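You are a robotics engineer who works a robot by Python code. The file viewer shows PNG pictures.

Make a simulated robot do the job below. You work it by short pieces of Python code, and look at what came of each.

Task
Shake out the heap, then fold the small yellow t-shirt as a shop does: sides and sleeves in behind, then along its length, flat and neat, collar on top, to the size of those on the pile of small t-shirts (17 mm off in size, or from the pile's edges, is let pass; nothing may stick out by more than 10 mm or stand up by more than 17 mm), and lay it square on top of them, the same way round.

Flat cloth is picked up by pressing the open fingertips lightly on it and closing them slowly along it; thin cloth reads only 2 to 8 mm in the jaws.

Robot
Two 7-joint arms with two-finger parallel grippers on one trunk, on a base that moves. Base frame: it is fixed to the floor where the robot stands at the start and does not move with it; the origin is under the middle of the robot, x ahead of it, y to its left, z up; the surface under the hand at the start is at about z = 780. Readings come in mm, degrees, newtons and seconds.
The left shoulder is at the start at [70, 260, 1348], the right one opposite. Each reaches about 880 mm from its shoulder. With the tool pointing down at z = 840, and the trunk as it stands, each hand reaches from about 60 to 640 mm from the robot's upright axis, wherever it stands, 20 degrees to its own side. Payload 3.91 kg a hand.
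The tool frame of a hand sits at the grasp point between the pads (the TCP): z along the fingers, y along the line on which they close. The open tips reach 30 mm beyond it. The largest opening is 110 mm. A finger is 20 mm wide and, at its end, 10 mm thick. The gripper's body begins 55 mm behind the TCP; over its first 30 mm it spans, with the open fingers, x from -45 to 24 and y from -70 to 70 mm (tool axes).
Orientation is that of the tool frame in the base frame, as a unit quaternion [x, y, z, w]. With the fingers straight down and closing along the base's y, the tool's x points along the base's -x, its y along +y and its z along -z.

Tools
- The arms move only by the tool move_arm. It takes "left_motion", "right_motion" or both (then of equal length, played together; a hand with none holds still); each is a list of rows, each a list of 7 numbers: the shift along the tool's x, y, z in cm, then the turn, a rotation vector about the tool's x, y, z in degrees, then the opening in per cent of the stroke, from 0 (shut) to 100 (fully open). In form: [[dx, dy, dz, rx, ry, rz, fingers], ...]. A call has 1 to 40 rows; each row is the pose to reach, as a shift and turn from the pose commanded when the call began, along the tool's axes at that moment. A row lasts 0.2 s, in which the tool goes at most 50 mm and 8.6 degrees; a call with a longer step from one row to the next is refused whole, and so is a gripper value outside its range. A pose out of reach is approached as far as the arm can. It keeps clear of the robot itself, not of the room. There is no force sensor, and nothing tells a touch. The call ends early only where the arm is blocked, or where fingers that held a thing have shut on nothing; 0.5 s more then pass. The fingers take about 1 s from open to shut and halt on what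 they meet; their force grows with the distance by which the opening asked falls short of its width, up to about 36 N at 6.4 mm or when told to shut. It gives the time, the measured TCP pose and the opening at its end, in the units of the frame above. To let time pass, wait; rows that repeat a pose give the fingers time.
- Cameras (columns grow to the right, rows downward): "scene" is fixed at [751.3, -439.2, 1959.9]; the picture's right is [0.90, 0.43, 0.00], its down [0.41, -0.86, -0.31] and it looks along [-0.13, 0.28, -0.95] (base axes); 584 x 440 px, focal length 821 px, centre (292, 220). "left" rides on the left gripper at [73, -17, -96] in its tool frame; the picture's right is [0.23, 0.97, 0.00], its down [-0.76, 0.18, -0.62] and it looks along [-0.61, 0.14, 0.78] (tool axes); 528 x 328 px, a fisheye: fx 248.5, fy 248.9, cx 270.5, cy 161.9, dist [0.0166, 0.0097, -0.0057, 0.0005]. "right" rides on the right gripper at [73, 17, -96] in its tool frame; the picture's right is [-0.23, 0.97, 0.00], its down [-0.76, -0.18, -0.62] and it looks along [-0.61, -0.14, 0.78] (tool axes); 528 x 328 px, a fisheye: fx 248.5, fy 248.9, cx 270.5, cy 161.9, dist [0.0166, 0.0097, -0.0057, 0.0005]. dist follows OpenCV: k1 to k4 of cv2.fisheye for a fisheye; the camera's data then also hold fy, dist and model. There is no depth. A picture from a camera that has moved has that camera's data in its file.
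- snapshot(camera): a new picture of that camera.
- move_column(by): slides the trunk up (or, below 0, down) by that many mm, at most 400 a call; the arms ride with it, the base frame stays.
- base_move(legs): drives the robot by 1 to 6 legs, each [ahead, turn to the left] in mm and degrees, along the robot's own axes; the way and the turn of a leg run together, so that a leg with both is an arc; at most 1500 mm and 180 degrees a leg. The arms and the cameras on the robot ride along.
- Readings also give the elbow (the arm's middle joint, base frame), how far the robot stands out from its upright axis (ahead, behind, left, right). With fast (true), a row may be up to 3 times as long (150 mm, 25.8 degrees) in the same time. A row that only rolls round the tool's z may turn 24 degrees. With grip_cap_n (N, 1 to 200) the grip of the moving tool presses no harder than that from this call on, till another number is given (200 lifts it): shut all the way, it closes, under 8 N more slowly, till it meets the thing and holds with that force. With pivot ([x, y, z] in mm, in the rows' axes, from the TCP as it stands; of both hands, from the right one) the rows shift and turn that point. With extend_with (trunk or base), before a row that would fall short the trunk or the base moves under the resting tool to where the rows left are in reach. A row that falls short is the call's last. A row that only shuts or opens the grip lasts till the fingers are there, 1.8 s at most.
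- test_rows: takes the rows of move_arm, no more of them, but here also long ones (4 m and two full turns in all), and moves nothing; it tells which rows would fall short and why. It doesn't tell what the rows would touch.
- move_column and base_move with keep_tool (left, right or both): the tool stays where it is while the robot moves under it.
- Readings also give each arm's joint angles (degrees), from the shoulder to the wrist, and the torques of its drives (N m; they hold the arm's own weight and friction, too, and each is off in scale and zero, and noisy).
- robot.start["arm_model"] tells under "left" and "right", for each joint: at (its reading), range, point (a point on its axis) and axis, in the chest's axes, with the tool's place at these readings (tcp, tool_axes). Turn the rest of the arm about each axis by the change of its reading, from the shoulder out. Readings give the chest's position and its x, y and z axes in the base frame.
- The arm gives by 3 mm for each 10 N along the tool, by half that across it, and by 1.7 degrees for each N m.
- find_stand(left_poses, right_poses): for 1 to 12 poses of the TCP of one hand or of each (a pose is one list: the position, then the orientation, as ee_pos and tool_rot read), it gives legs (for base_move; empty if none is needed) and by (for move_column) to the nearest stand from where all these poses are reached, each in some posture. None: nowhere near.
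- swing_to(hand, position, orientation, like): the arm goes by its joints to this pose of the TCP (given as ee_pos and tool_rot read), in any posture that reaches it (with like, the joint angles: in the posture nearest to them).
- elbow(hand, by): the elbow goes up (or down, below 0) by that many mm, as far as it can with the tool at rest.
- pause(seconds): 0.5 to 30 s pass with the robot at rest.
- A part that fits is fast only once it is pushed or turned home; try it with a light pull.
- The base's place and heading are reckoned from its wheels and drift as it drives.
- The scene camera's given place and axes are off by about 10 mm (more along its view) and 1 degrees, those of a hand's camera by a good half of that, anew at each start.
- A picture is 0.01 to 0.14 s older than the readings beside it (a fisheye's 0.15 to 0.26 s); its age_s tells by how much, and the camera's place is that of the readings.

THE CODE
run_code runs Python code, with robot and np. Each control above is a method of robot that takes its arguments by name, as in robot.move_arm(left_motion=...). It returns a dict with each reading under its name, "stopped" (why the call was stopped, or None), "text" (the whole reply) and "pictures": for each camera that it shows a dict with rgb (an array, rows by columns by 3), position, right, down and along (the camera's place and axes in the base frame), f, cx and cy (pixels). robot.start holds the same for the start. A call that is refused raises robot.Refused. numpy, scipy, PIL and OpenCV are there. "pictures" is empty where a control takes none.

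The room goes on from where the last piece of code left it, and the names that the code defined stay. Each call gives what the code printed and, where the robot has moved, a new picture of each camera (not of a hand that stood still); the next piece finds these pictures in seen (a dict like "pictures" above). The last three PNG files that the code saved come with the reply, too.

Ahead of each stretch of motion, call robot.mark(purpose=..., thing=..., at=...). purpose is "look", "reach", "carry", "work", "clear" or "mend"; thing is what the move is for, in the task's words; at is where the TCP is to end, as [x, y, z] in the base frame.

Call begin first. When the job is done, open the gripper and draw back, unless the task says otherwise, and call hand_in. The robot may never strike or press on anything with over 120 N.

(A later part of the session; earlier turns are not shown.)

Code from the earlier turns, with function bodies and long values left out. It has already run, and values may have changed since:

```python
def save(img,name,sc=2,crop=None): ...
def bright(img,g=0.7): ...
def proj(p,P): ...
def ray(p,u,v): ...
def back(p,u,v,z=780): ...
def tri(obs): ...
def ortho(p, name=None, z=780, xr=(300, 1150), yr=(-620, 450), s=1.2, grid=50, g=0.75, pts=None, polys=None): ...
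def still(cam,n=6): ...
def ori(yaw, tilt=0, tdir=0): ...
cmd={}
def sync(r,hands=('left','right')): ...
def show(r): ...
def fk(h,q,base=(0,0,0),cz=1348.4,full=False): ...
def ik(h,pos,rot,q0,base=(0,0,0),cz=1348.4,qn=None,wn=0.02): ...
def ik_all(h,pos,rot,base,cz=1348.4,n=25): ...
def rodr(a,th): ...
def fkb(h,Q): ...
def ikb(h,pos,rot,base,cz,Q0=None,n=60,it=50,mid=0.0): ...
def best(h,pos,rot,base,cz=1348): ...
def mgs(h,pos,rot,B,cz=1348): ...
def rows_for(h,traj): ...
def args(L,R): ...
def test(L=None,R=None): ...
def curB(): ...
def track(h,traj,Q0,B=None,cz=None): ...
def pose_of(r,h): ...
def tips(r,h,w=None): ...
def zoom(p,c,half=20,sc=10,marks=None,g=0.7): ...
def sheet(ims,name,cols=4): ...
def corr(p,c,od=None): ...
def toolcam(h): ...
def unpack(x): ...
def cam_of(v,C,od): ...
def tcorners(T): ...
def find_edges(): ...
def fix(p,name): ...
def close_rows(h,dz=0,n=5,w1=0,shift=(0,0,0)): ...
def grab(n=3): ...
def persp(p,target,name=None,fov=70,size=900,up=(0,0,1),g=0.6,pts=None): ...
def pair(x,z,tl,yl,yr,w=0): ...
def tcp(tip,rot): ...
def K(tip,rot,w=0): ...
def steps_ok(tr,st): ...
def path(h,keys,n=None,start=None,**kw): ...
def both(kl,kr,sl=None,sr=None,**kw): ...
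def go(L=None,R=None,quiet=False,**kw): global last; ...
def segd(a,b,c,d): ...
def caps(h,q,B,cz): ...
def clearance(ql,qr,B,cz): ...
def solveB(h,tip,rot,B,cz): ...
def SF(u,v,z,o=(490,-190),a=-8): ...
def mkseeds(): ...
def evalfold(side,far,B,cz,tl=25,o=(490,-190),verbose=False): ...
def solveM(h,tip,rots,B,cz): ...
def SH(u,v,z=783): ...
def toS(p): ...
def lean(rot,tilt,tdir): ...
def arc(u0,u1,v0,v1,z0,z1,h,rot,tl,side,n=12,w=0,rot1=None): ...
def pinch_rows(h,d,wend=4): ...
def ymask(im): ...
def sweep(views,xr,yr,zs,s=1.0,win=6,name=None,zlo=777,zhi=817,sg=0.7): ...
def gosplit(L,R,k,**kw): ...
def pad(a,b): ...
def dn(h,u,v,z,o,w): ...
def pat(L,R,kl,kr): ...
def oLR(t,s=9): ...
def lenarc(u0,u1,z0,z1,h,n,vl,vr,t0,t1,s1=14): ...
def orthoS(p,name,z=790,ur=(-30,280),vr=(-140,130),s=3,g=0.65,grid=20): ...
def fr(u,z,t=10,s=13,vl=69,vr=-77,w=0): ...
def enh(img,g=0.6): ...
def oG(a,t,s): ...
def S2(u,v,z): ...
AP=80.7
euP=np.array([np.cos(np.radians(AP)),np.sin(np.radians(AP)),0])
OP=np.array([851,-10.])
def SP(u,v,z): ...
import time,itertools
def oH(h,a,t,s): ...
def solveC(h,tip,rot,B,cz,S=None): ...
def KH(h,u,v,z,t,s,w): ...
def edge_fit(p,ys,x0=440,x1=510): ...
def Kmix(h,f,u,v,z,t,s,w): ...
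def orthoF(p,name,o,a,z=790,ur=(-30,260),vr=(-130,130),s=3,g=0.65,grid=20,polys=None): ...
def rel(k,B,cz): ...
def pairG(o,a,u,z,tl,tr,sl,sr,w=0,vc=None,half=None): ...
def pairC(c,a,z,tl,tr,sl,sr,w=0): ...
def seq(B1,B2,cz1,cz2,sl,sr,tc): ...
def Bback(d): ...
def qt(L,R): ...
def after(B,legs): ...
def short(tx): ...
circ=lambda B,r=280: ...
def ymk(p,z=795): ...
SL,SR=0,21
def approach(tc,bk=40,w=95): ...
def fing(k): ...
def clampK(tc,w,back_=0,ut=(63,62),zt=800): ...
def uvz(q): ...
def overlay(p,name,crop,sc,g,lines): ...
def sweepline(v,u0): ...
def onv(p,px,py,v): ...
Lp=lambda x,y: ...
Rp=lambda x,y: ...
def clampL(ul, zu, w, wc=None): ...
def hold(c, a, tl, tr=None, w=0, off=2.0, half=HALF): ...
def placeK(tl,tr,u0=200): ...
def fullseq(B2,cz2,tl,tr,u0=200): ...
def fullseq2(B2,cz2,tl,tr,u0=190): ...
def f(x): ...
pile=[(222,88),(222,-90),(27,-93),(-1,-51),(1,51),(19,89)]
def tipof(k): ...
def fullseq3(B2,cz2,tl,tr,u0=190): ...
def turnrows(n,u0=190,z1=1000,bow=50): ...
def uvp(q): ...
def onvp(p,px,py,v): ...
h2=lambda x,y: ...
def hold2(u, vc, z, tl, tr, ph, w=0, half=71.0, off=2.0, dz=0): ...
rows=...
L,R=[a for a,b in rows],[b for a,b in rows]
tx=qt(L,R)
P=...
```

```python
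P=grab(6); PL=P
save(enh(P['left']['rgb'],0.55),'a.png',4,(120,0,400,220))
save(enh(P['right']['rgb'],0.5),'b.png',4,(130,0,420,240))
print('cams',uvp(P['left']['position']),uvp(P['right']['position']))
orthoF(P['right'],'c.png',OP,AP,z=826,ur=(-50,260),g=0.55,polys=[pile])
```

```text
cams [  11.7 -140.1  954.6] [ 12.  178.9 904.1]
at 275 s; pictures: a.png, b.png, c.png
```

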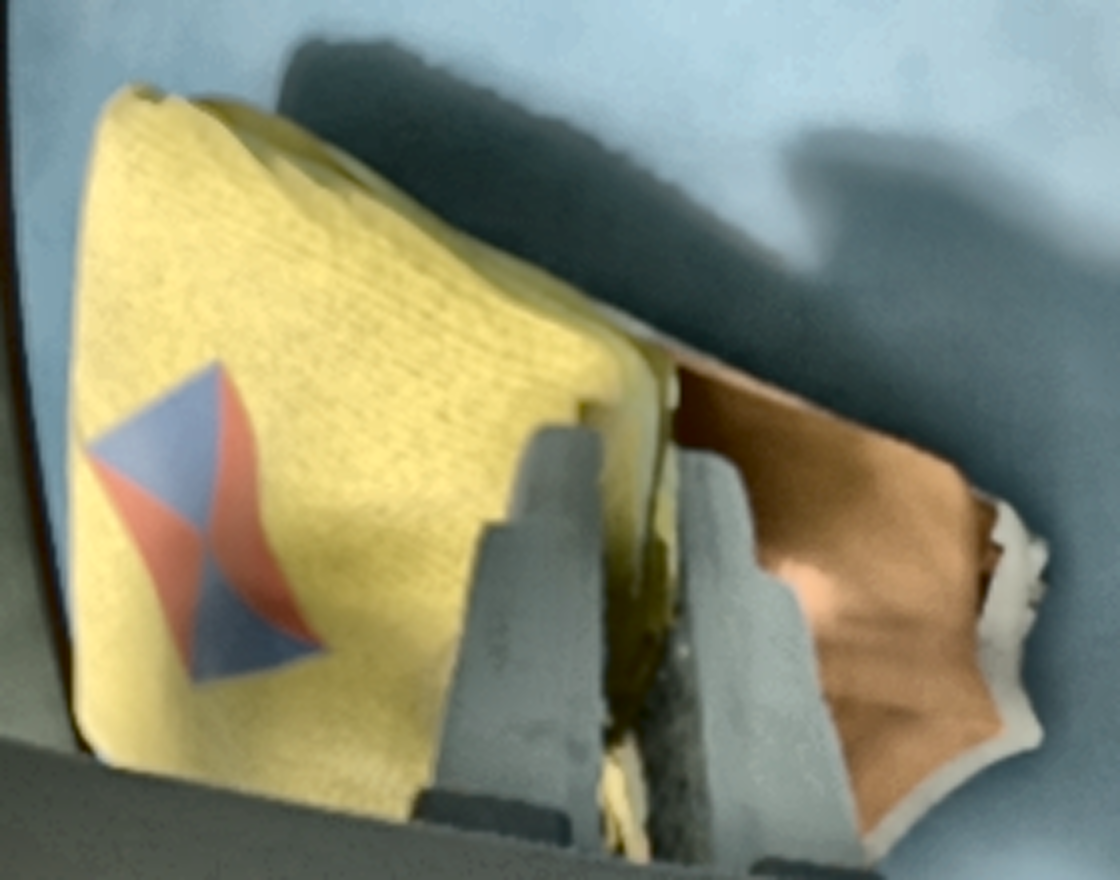

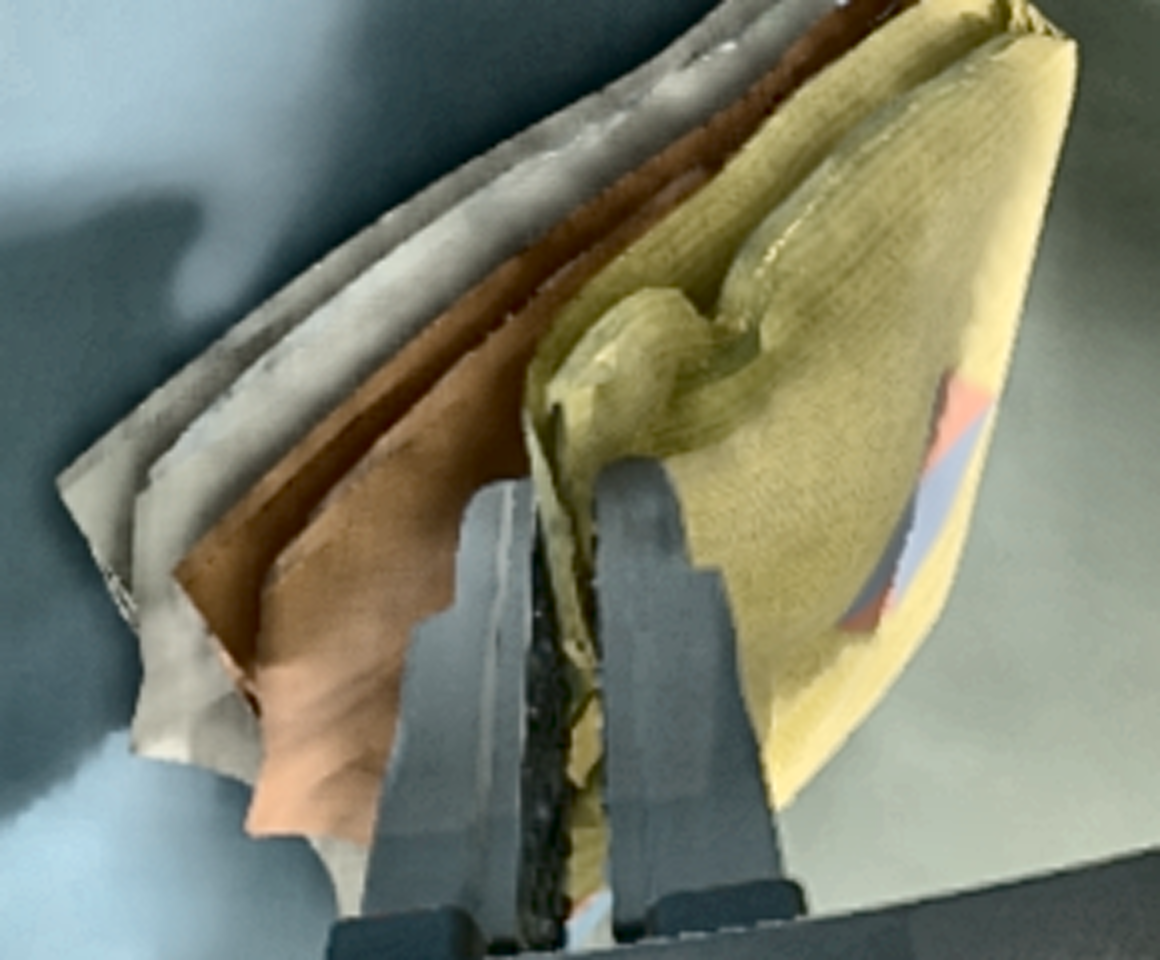

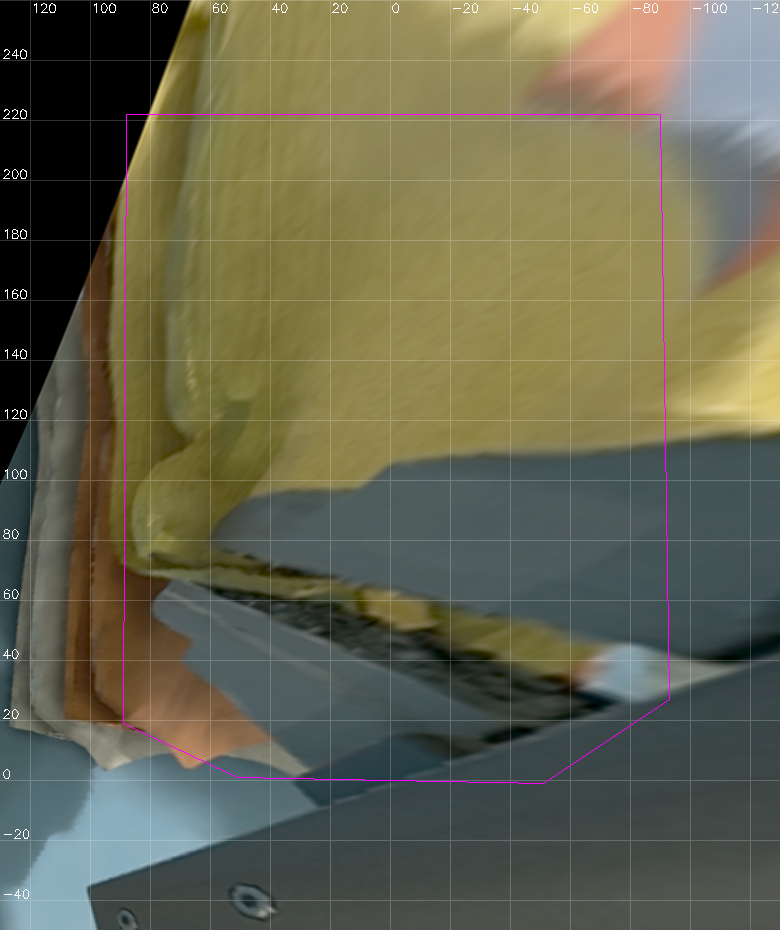

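```python
Lq=lambda x,y:(120+x/4-0.375,y/4-0.375); Rq=lambda x,y:(130+x/4-0.375,y/4-0.375)
for n,a,b in (('fold vtx',(85,450),(990,398)),('near vtx',(193,688),(950,368)),('collar vtx',(328,650),(835,632)),('far vtx',(220,360),(877,630)),('centre',(205,545),(917,490)),('near corner',(78,725),(1074,45)),('far corner',(108,110),(943,610))):
    X,e=tri([(P['left'],*Lq(*a)),(P['right'],*Rq(*b))]); print(n,uvp(X),e)
for a in ((135,87),(170,97),(250,105),(380,178),(470,238),(600,312)):
    print(a,[uvp(back(P['left'],*Lq(*a),z))[:2] for z in (825,835,845)])
for a in ((100,125),(78,260),(70,450),(70,620)):
    print('fold',a,[uvp(back(P['left'],*Lq(*a),z))[:2] for z in (835,845,850)])
for a in ((620,310),(760,393),(940,462)): print('orange far',[uvp(back(P['left'],*Lq(*a),z))[:2] for z in (805,813,820)])
```

```text
fold vtx [200.5 -19.4 849.6] [array([-0.7,  0.2]), array([-0.7, -0. ])]
near vtx [159.   26.9 850.2] [array([-2.1,  0.5]), array([-2.4,  0.1])]
collar vtx [112.8 -16.3 850.4] [array([-1.4,  0.1]), array([-1.1,  0.2])]
far vtx [145.6 -63.  849.2] [array([ 1.8, -0.2]), array([ 1.2, -0.1])]
centre [156.8 -14.6 847.1] [array([-2.1,  0.4]), array([-1.9,  0.2])]
near corner [214.9  79.8 853. ] [array([-0.5,  0.2]), array([-0.8, -0. ])]
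far corner [ 184.2 -102.2  853.6] [array([-0.7,  0.1]), array([-0.4,  0. ])]
(135, 87) [array([220.1, -99.1]), array([ 204. , -102.3]), array([ 187.9, -105.4])]
(170, 97) [array([205. , -99.1]), array([ 190.1, -102.3]), array([ 175.2, -105.5])]
(250, 105) [array([ 176. , -102.4]), array([ 163.3, -105.3]), array([ 150.7, -108.2])]
(380, 178) [array([136.6, -96.7]), array([ 127. , -100.1]), array([ 117.3, -103.4])]
(470, 238) [array([113.8, -92.3]), array([105.9, -96. ]), array([ 98.1, -99.7])]
(600, 312) [array([ 85.9, -89.4]), array([ 80.2, -93.3]), array([ 74.5, -97.3])]
fold (100, 125) [array([218. , -91.4]), array([200.7, -95.5]), array([192.1, -97.5])]
fold (78, 260) [array([226.6, -56.4]), array([208.6, -63.4]), array([199.6, -66.9])]
fold (70, 450) [array([2.337e+02, 2.000e-01]), array([215.2, -11.6]), array([205.9, -17.4])]
fold (70, 620) [array([243.8,  66.1]), array([224.4,  48.9]), array([214.7,  40.3])]
orange far [array([ 93.5, -83.6]), array([ 89.2, -86.6]), array([ 85.3, -89.2])]
orange far [array([ 63.7, -80.8]), array([ 61. , -83.9]), array([ 58.5, -86.7])]
orange far [array([ 31.5, -84.5]), array([ 30.4, -87.4]), array([ 29.5, -90. ])]
at 275 s; pictures: none, as the robot has not moved
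```

```python
def hold3(u,vc,z,dl,tl=-34,tr=-47,w=0,half=71.0,off=2.0,dz=4):
    c=SP(u,vc,z); a=AP+dl; e1=np.array([np.cos(np.radians(a)),np.sin(np.radians(a)),0]); e2=np.array([-e1[1],e1[0],0]); up=np.array([0,0,dz])
    return (K(c-e2*half+e1*off+up,oH('left',a-180,tl,SL),w),K(c+e2*half-e1*off-up,oH('right',a-180,tr,SR),w))
rows=[hold3(67,0,843,1.0),hold3(69,2,848,2.5),hold3(70,4,850,4.0),hold3(69,5,848,5.0),hold3(67,5,844,5.0)]
L,R=[a for a,b in rows],[b for a,b in rows]
tx=qt(L,R); print(tx)
def meas(P):
    orthoF(P['left'],'a.png',OP,AP,z=845,ur=(-50,260),g=0.6,polys=[pile])
    orthoF(P['scene'],'b.png',OP,AP,z=835,ur=(-50,260),g=0.6,polys=[pile])
    save(np.vstack([bright(P['left']['rgb'],0.55),bright(P['right']['rgb'],0.55)]),'c.png',2)
if 'fall short' not in tx:
    robot.mark(purpose='carry',thing='folded yellow t-shirt: square it on the pile',at=[float(x) for x in np.round(L[-1][0])])
    r=go(L,R); P=grab(3); meas(P)
    orthoF(PL['left'],'b.png',OP,AP,z=845,ur=(-50,260),g=0.6,polys=[pile])
```

```text
every row is in reach
t 279.6 stopped None base [363.3, 46.4, -16.4] chest [364.5, 47.2, 1294.3]
left [926.1, 36.1, 872.9] err [-0.5 -0.8  0. ] 0.2 w 7.9 j [83.9, -17.5, -145.8, 50.3, -78.1, 23.8, -11.4] elb [805.0, 53.0, 1231.0]
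right [774.3, 41.4, 859.1] err [ 0.6  0.8 -0. ] 0.3 w 6.1 j [38.0, 15.2, -78.3, 101.7, -29.1, -35.0, 122.5] elb [564.0, -355.0, 1004.0]
at 280 s; pictures: scene, right, left, a.png, c.png, b.png
```

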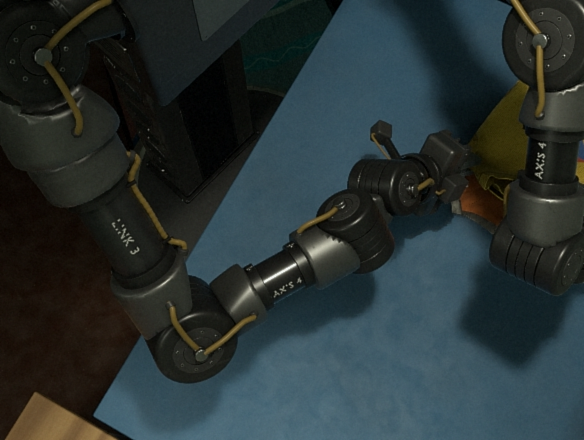

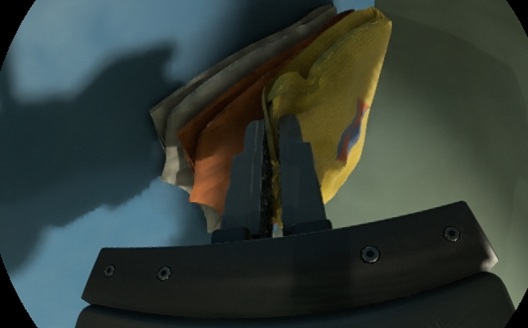

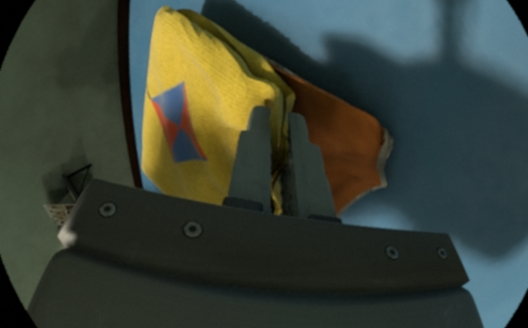

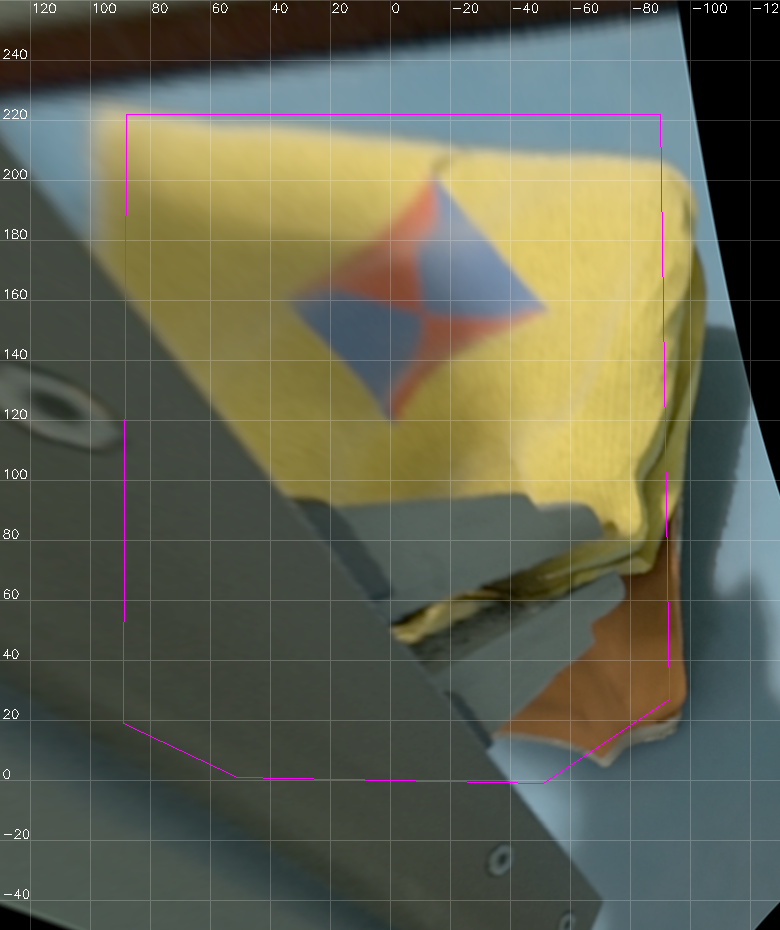

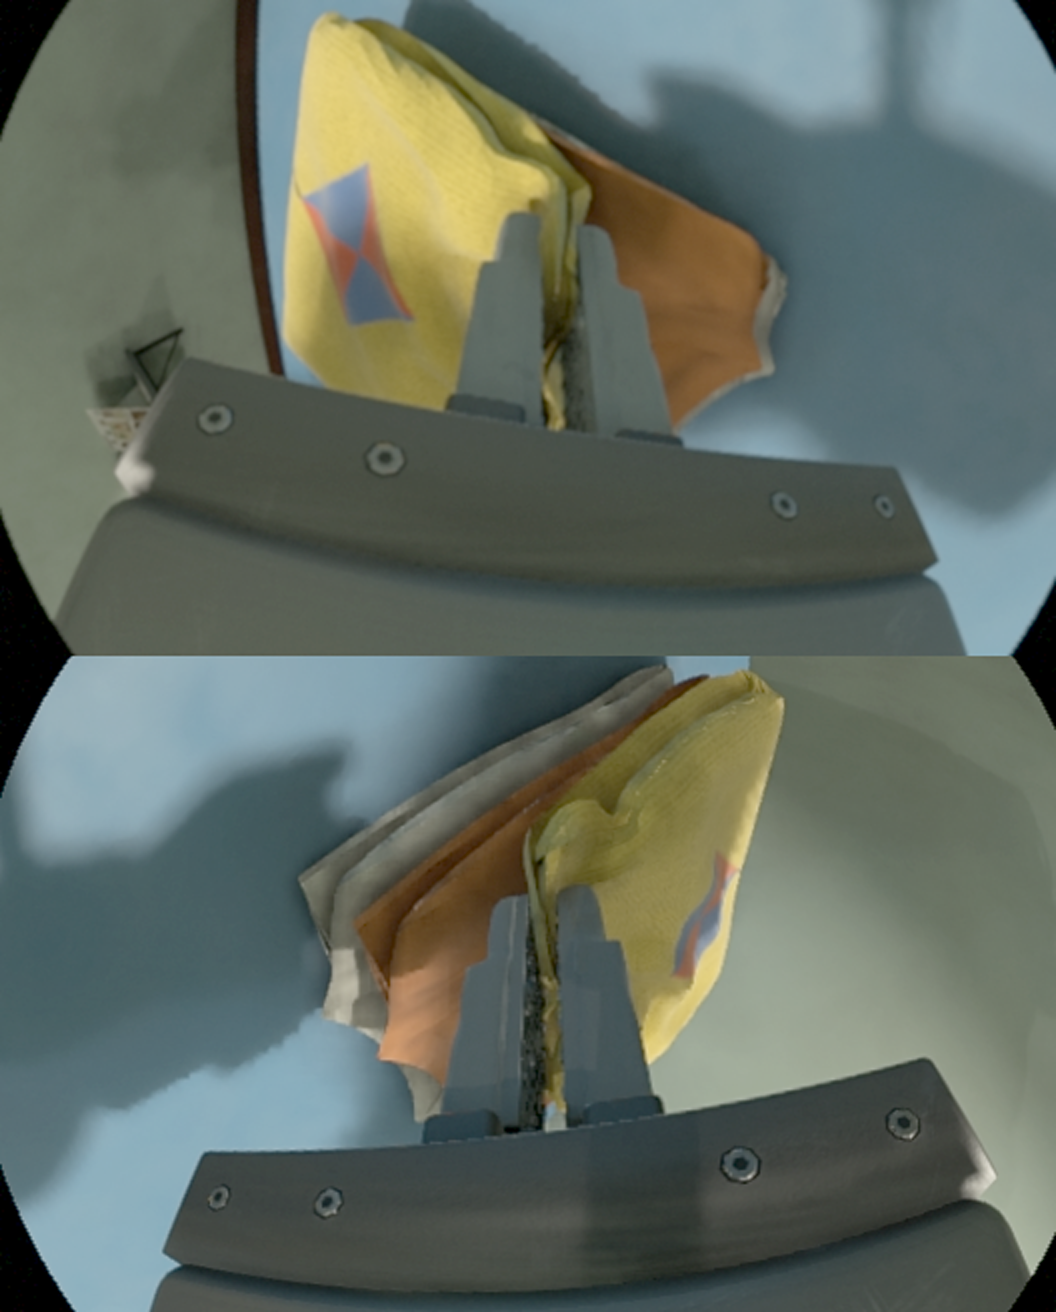

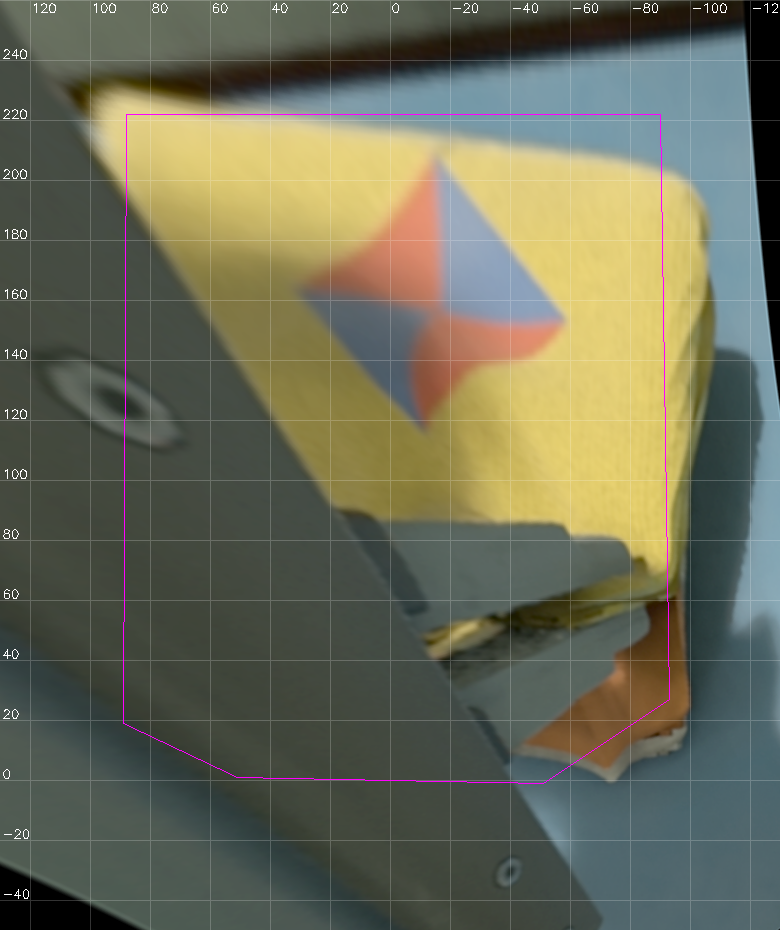

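```python
OFF=5.3
rows=[hold2(68,3.5,853,-34,-47,85,off=6.5,dz=3),hold2(74,2,875,-34,-47,72,off=6,dz=2),hold2(86,1,902,-34,-46,60,off=OFF,dz=1),hold2(106,1,931,-33,-46,47,off=OFF),hold2(132,1,958,-33,-45,33,off=OFF),hold2(160,1,979,-32,-44,20,off=OFF),hold2(181,1,990,-31,-43,8,off=OFF),hold2(191,1,994,-30,-42,0,off=OFF)]
L,R=[a for a,b in rows],[b for a,b in rows]
tx=qt(L,R); print(tx,steps_ok(L,cmd['left']),steps_ok(R,cmd['right']))
if 'fall short' not in tx:
    robot.mark(purpose='mend',thing='folded yellow t-shirt: lay it again, square on the pile',at=[float(x) for x in np.round(L[-1][0])])
    r=go(L,R); P=grab(4)
    orthoF(P['left'],'a.png',OP,AP,z=813,ur=(-50,260),g=0.6,polys=[pile])
    orthoF(P['right'],'b.png',OP,AP,z=813,ur=(-50,260),g=0.7,polys=[pile])
    save(np.vstack([bright(P['left']['rgb'],0.55),bright(P['right']['rgb'],0.55)]),'c.png',2)
    print('cams',uvp(P['left']['position']),uvp(P['right']['position']))
```

```text
every row is in reach True True
t 281.7 stopped None base [363.3, 46.4, -16.4] chest [364.6, 47.6, 1294.6]
left [948.1, 153.0, 1015.1] err [-0.4  0.6  0.4] 0.3 w 7.9 j [108.5, 6.7, -137.3, 92.7, -75.8, 15.2, -6.7] elb [862.0, 197.0, 1393.0]
right [797.3, 174.7, 1019.6] err [ 0.1  1.3 -0.5] 0.1 w 6.0 j [55.8, -13.1, -71.5, 98.5, -67.4, -53.0, 167.5] elb [683.0, -198.0, 1100.0]
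cams [ 144.6 -137.4 1103.8] [ 146.6  180.6 1072.2]
at 283 s; pictures: scene, right, left, a.png, b.png, c.png
```

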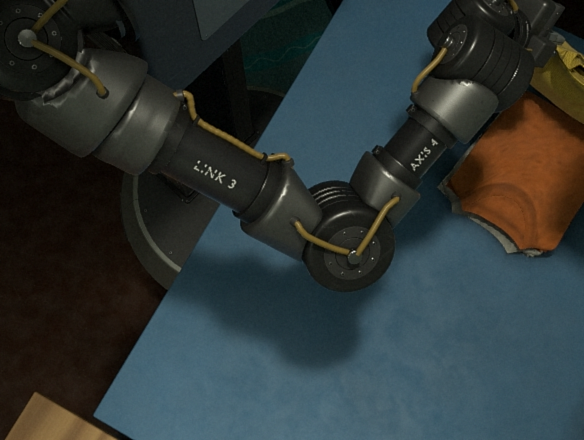

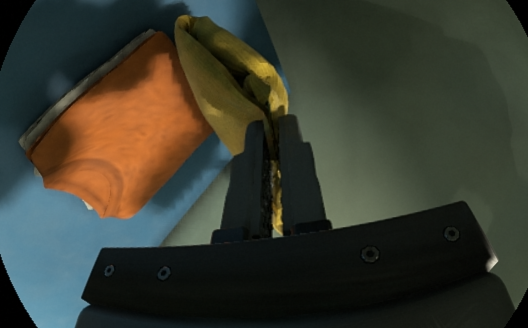

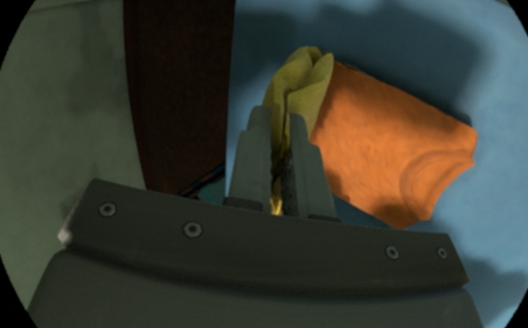

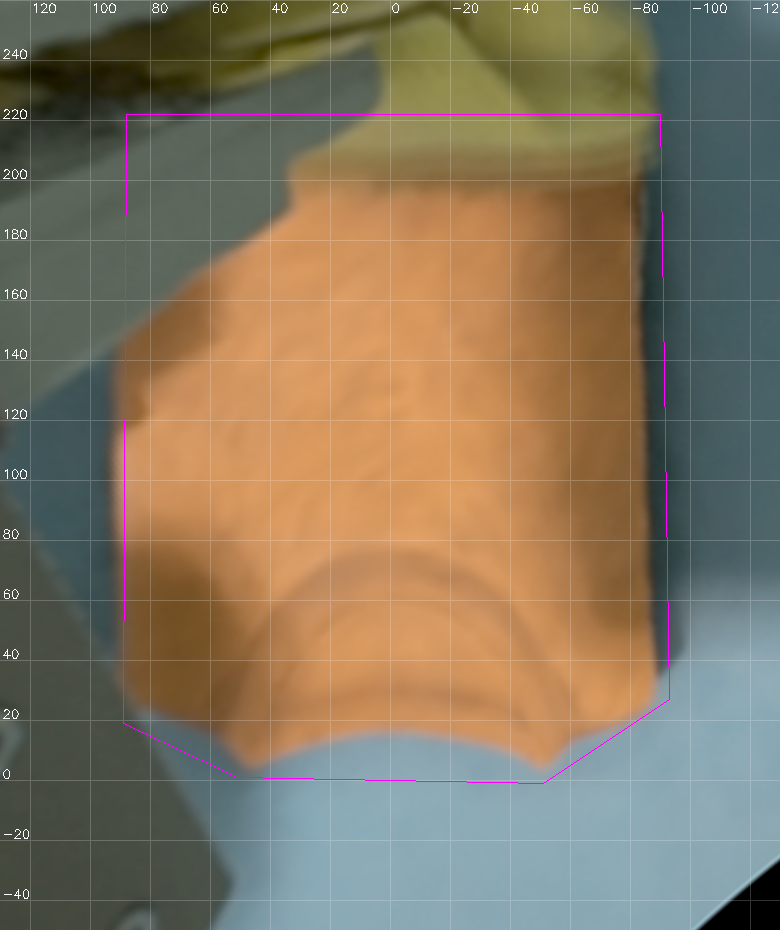

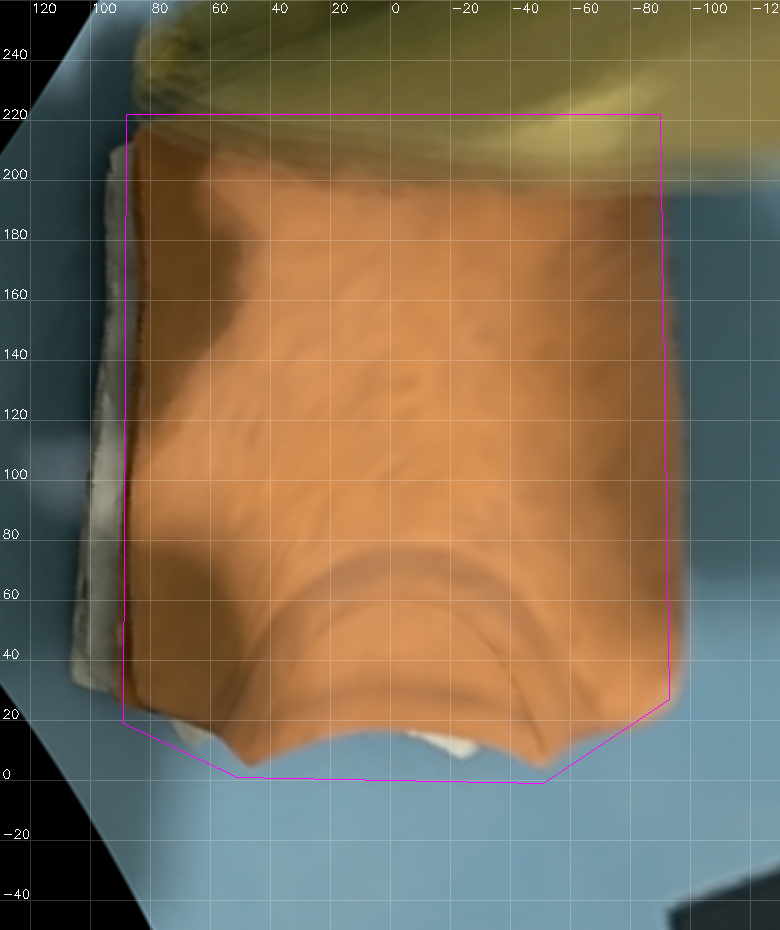

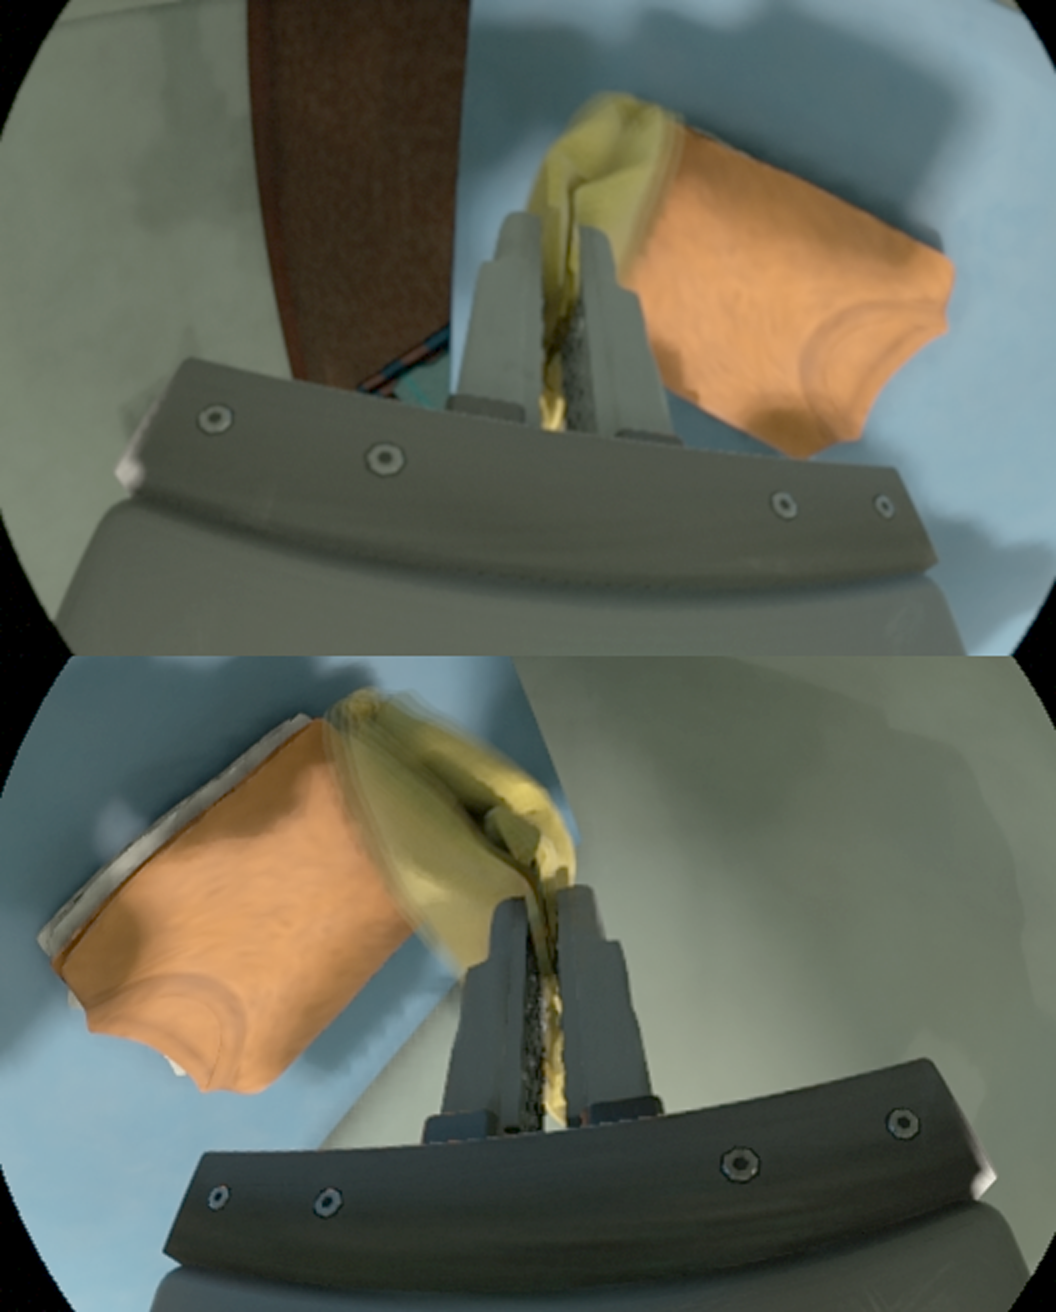

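```python
for i in range(6):
    p=robot.snapshot(camera='right')['pictures']['right']; m=ymask(p['rgb']); ys,xs=np.where(m[:60]); print(round(xs.mean(),1),end=' ')
    time.sleep(0.25)
rows=[hold2(194,1.5,987,-30,-42,0,off=OFF),hold2(196,1.5,979,-31,-43,0,off=OFF),hold2(194,1.5,972,-31,-43,0,off=OFF),
      hold2(180,1.5,966,-32,-43,10,off=OFF),hold2(160,1.5,959,-33,-44,20,off=OFF),hold2(141,1.5,949,-33,-45,29,off=OFF),hold2(124,1.5,936,-34,-46,38,off=OFF),hold2(108,1.5,919,-34,-46,47,off=OFF),
      hold2(94,1,901,-34,-46,55,off=OFF),hold2(83,0.5,883,-34,-47,63,off=OFF,dz=0.5),hold2(75,0,866,-34,-47,72,off=OFF,dz=1),hold2(70,-0.5,852,-34,-47,80,off=OFF,dz=2),hold2(68,-1,844,-34,-47,86,off=OFF,dz=2.5)]
L,R=[a for a,b in rows],[b for a,b in rows]
tx=qt(L,R); print(tx,steps_ok(L,cmd['left']),steps_ok(R,cmd['right']))
if 'fall short' not in tx:
    robot.mark(purpose='carry',thing='folded yellow t-shirt: lay it square on the pile',at=[float(x) for x in np.round(L[-1][0])])
    r=go(L,R); P=grab(4); meas(P)
    print('cams',uvp(P['left']['position']),uvp(P['right']['position']))
```

```text
204.5 204.4 204.4 204.5 204.4 204.6 every row is in reach True True
t 287.9 stopped None base [363.3, 46.4, -16.4] chest [364.5, 47.3, 1295.1]
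left [930.9, 34.6, 871.4] err [-0.3  0.5  0.4] 0.2 w 7.9 j [84.6, -17.5, -146.7, 52.8, -75.9, 21.6, -12.8] elb [805.0, 53.0, 1236.0]
right [778.6, 45.2, 860.4] err [ 0.5  0.5 -0.6] 0.2 w 6.0 j [38.0, 14.5, -80.5, 102.2, -24.0, -39.0, 123.9] elb [565.0, -351.0, 1004.0]
cams [  19.1 -139.3  957.8] [ 11.4 178.3 910.3]
at 288 s; pictures: scene, right, left, a.png, b.png, c.png
```

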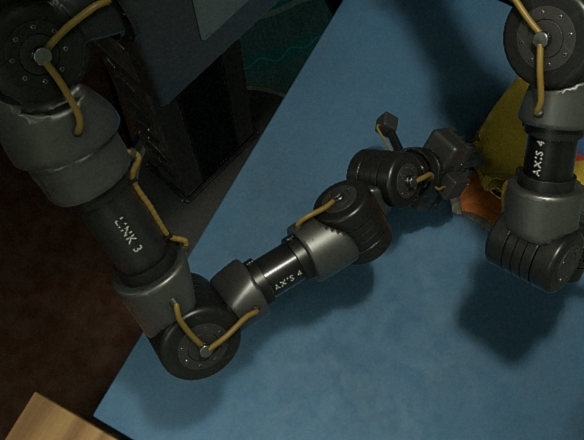

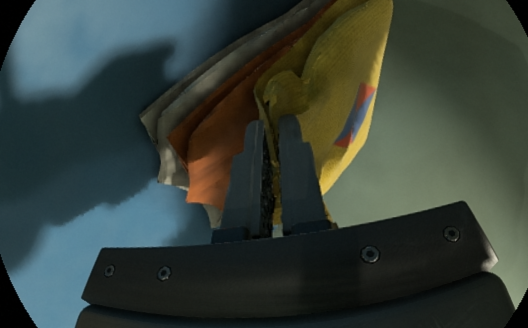

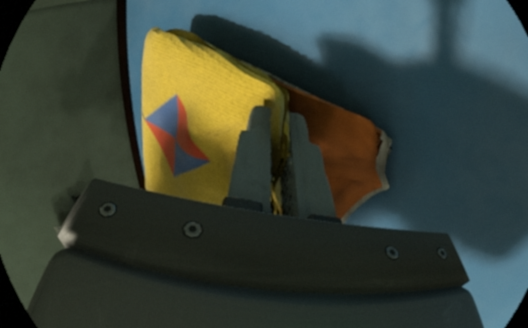

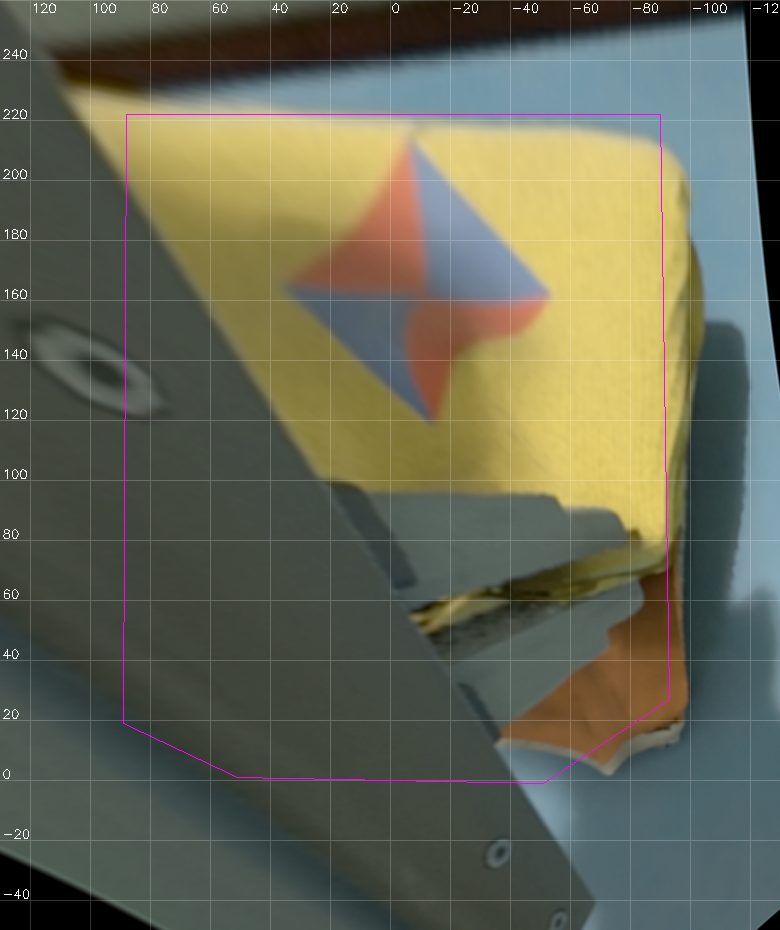

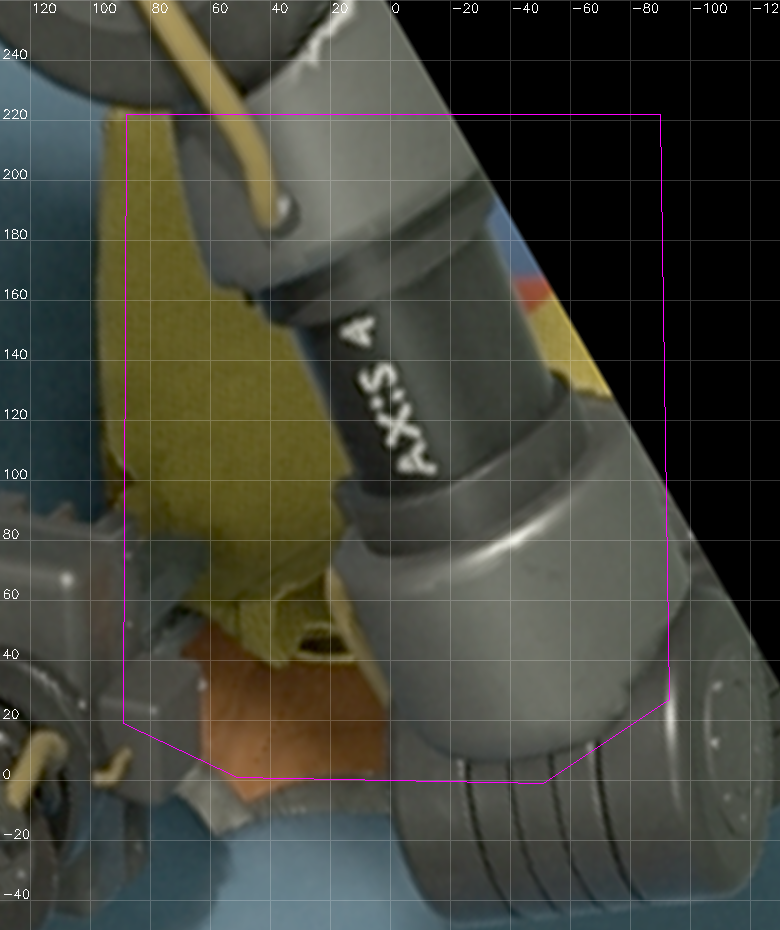

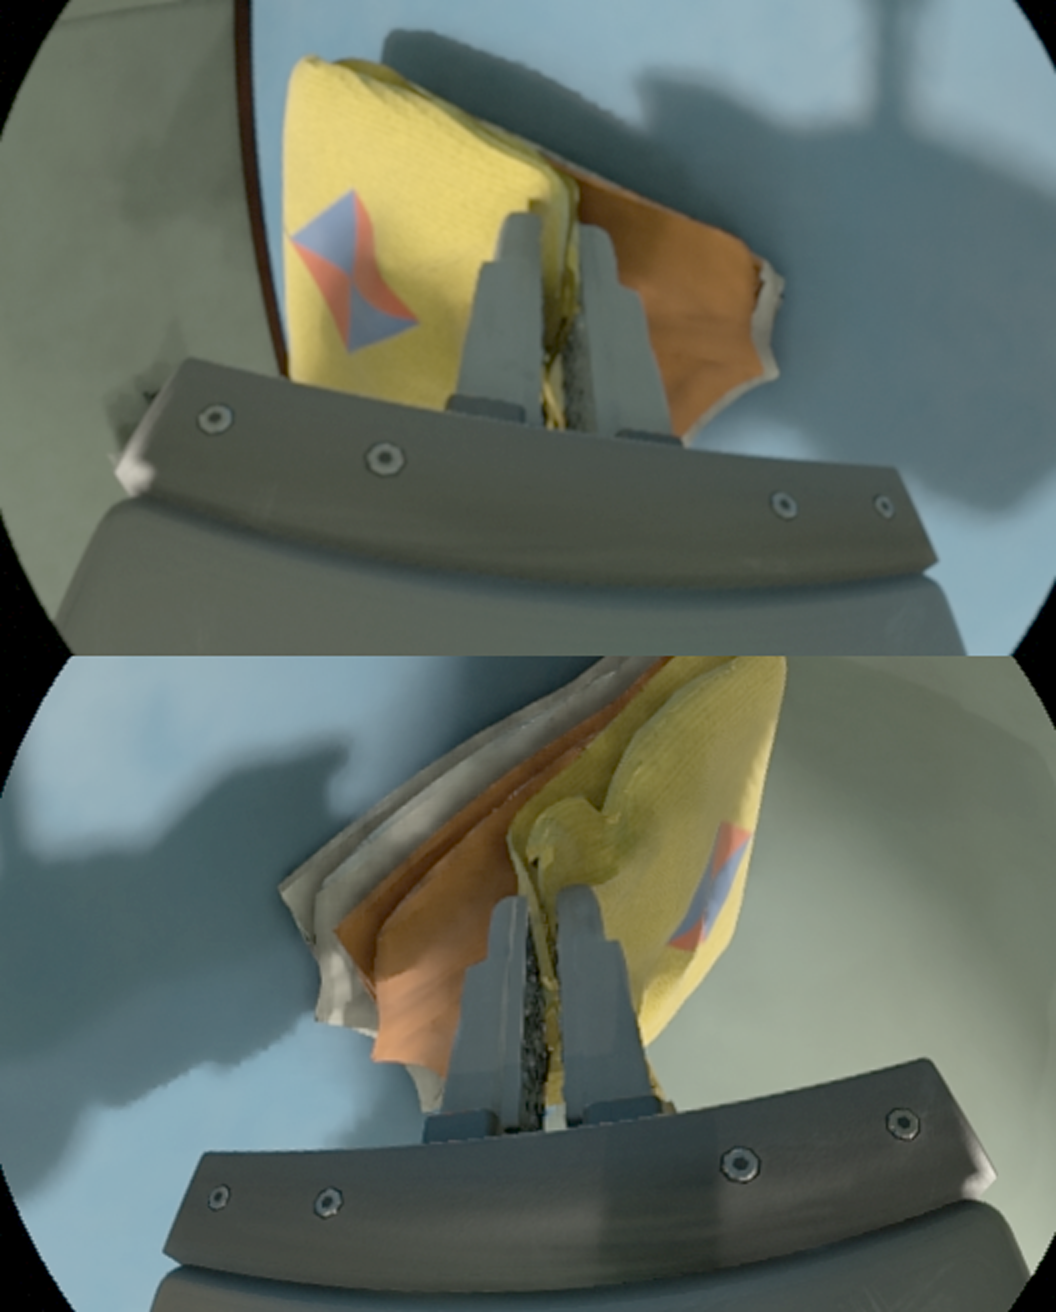

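```python
def upK(h,u,v,z,t,w,s=None):
    # pose by the inner tip edge of the upper (fold-side) finger
    s=(SL if h=='left' else SR) if s is None else s
    o=oH(h,AP-180,t,s); yv=euP*np.cos(np.radians(t))+np.array([0,0,np.sin(np.radians(-t))])
    return K(SP(u,v,z)-yv*w/2,o,w)
for h,w in (('left',8),('right',6)):
    t=-34 if h=='left' else -47
    print(h,uvp(tipof(cmd[h])+(euP*np.cos(np.radians(t))+np.array([0,0,np.sin(np.radians(-t))]))*w/2))
L=[upK('left',u,-72,z,t,w) for u,z,t,w in ((76,849,-33,15),(75,848,-31,19),(66,846,-29,19),(54,843,-26,19),(40,841,-22,19),(26,840,-18,19),(12,840,-14,19),(6,848,-12,19),(6,870,-10,30))]
R=[upK('right',u,70,z,t,w) for u,z,t,w in ((65,844,-46,14),(64,843,-43,18),(57,840,-39,18),(47,836,-34,18),(36,833,-29,18),(24,832,-25,18),(12,833,-22,18),(6,842,-20,18),(6,866,-18,30))]
eL=K(SP(105,-66,915),oH('left',AP-180,-4,0),100); eR=K(SP(105,66,910),oH('right',AP-180,-18,21),100)
mL=K(SP(30,-70,900),oH('left',AP-180,-8,0),55); mR=K(SP(30,68,897),oH('right',AP-180,-18,21),55)
L2,R2=both([mL,eL],[mR,eR],sl=L[-1],sr=R[-1]); L+=L2; R+=R2
print(qt(L,R),steps_ok(L,cmd['left']),steps_ok(R,cmd['right']))
for k in (L[:8],R[:8]):
    print([ min(uvp(q[0]+q[1].apply([sx*10,sy*(q[2]/2+10),30]))[2] for sx in (1,-1) for sy in (1,-1)) for q in k])
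```

```text
left [ 76.6 -72.  848.4]
right [ 64.8  70.  844.1]
right hand would fall short: row 10, 11, 12, 13, 14 (row 10: joint 5, 7 at its end (1 is at the shoulder); short by 9.0 mm and 0.0 degrees; the last pose is in reach with the trunk moved by -50.0 mm; with extend_with the robot looks for a place from which the rows are in reach) True True
[np.float64(835.4), np.float64(833.1), np.float64(831.9), np.float64(830.3), np.float64(830.1), np.float64(831.0), np.float64(833.0), np.float64(842.0)]
[np.float64(824.2), np.float64(821.3), np.float64(819.6), np.float64(817.4), np.float64(816.3), np.float64(816.9), np.float64(819.2), np.float64(829.1)]
at 288 s; pictures: scene
```

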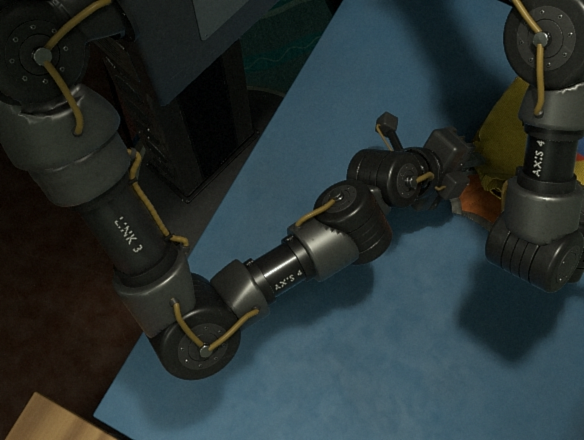

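```python
L=L[:8];R=R[:8]
L+=[upK('left',8,-72,872,-10,30)]; R+=[upK('right',8,70,868,-22,30)]
eL=K(SP(95,-66,915),oH('left',AP-180,-4,0),100); eR=K(SP(85,66,910),oH('right',AP-180+15,-28,18),100)
mL=K(SP(30,-70,900),oH('left',AP-180,-8,0),55); mR=K(SP(25,68,897),oH('right',AP-180+5,-24,20),55)
L2,R2=both([mL,eL],[mR,eR],sl=L[-1],sr=R[-1]); L+=L2; R+=R2
tx=qt(L,R); print(tx,steps_ok(L,cmd['left']),steps_ok(R,cmd['right']))
if 'fall short' not in tx:
    robot.mark(purpose='clear',thing='folded yellow t-shirt',at=[float(x) for x in np.round(L[-1][0])])
    r=go(L,R); P=grab(5); 
    orthoF(P['left'],'a.png',OP,AP,z=840,ur=(-50,260),g=0.6,polys=[pile])
    orthoF(P['right'],'b.png',OP,AP,z=835,ur=(-50,260),g=0.6,polys=[pile])
    save(np.vstack([bright(P['left']['rgb'],0.55),bright(P['right']['rgb'],0.55)]),'c.png',2)
    print('cams',uvp(P['left']['position']),uvp(P['right']['position']))
```

```text
every row is in reach True True
t 291.6 stopped None base [363.3, 46.4, -16.4] chest [364.6, 47.1, 1295.1]
left [931.4, 71.0, 945.0] err [ 0.3 -0.   0.1] 0.1 w 100.3 j [95.8, 17.4, -119.5, 91.5, -66.1, 4.3, -9.6] elb [883.0, 258.0, 1317.0]
right [792.4, 71.1, 935.0] err [ 0.7  0.8 -0.2] 0.2 w 100.3 j [60.4, 0.1, -80.2, 98.6, -66.5, -34.9, 151.7] elb [685.0, -286.0, 1113.0]
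cams [ 103.7 -134.3 1038.5] [ 30.6 158.2 997.3]
at 292 s; pictures: scene, right, left, a.png, b.png, c.png
```

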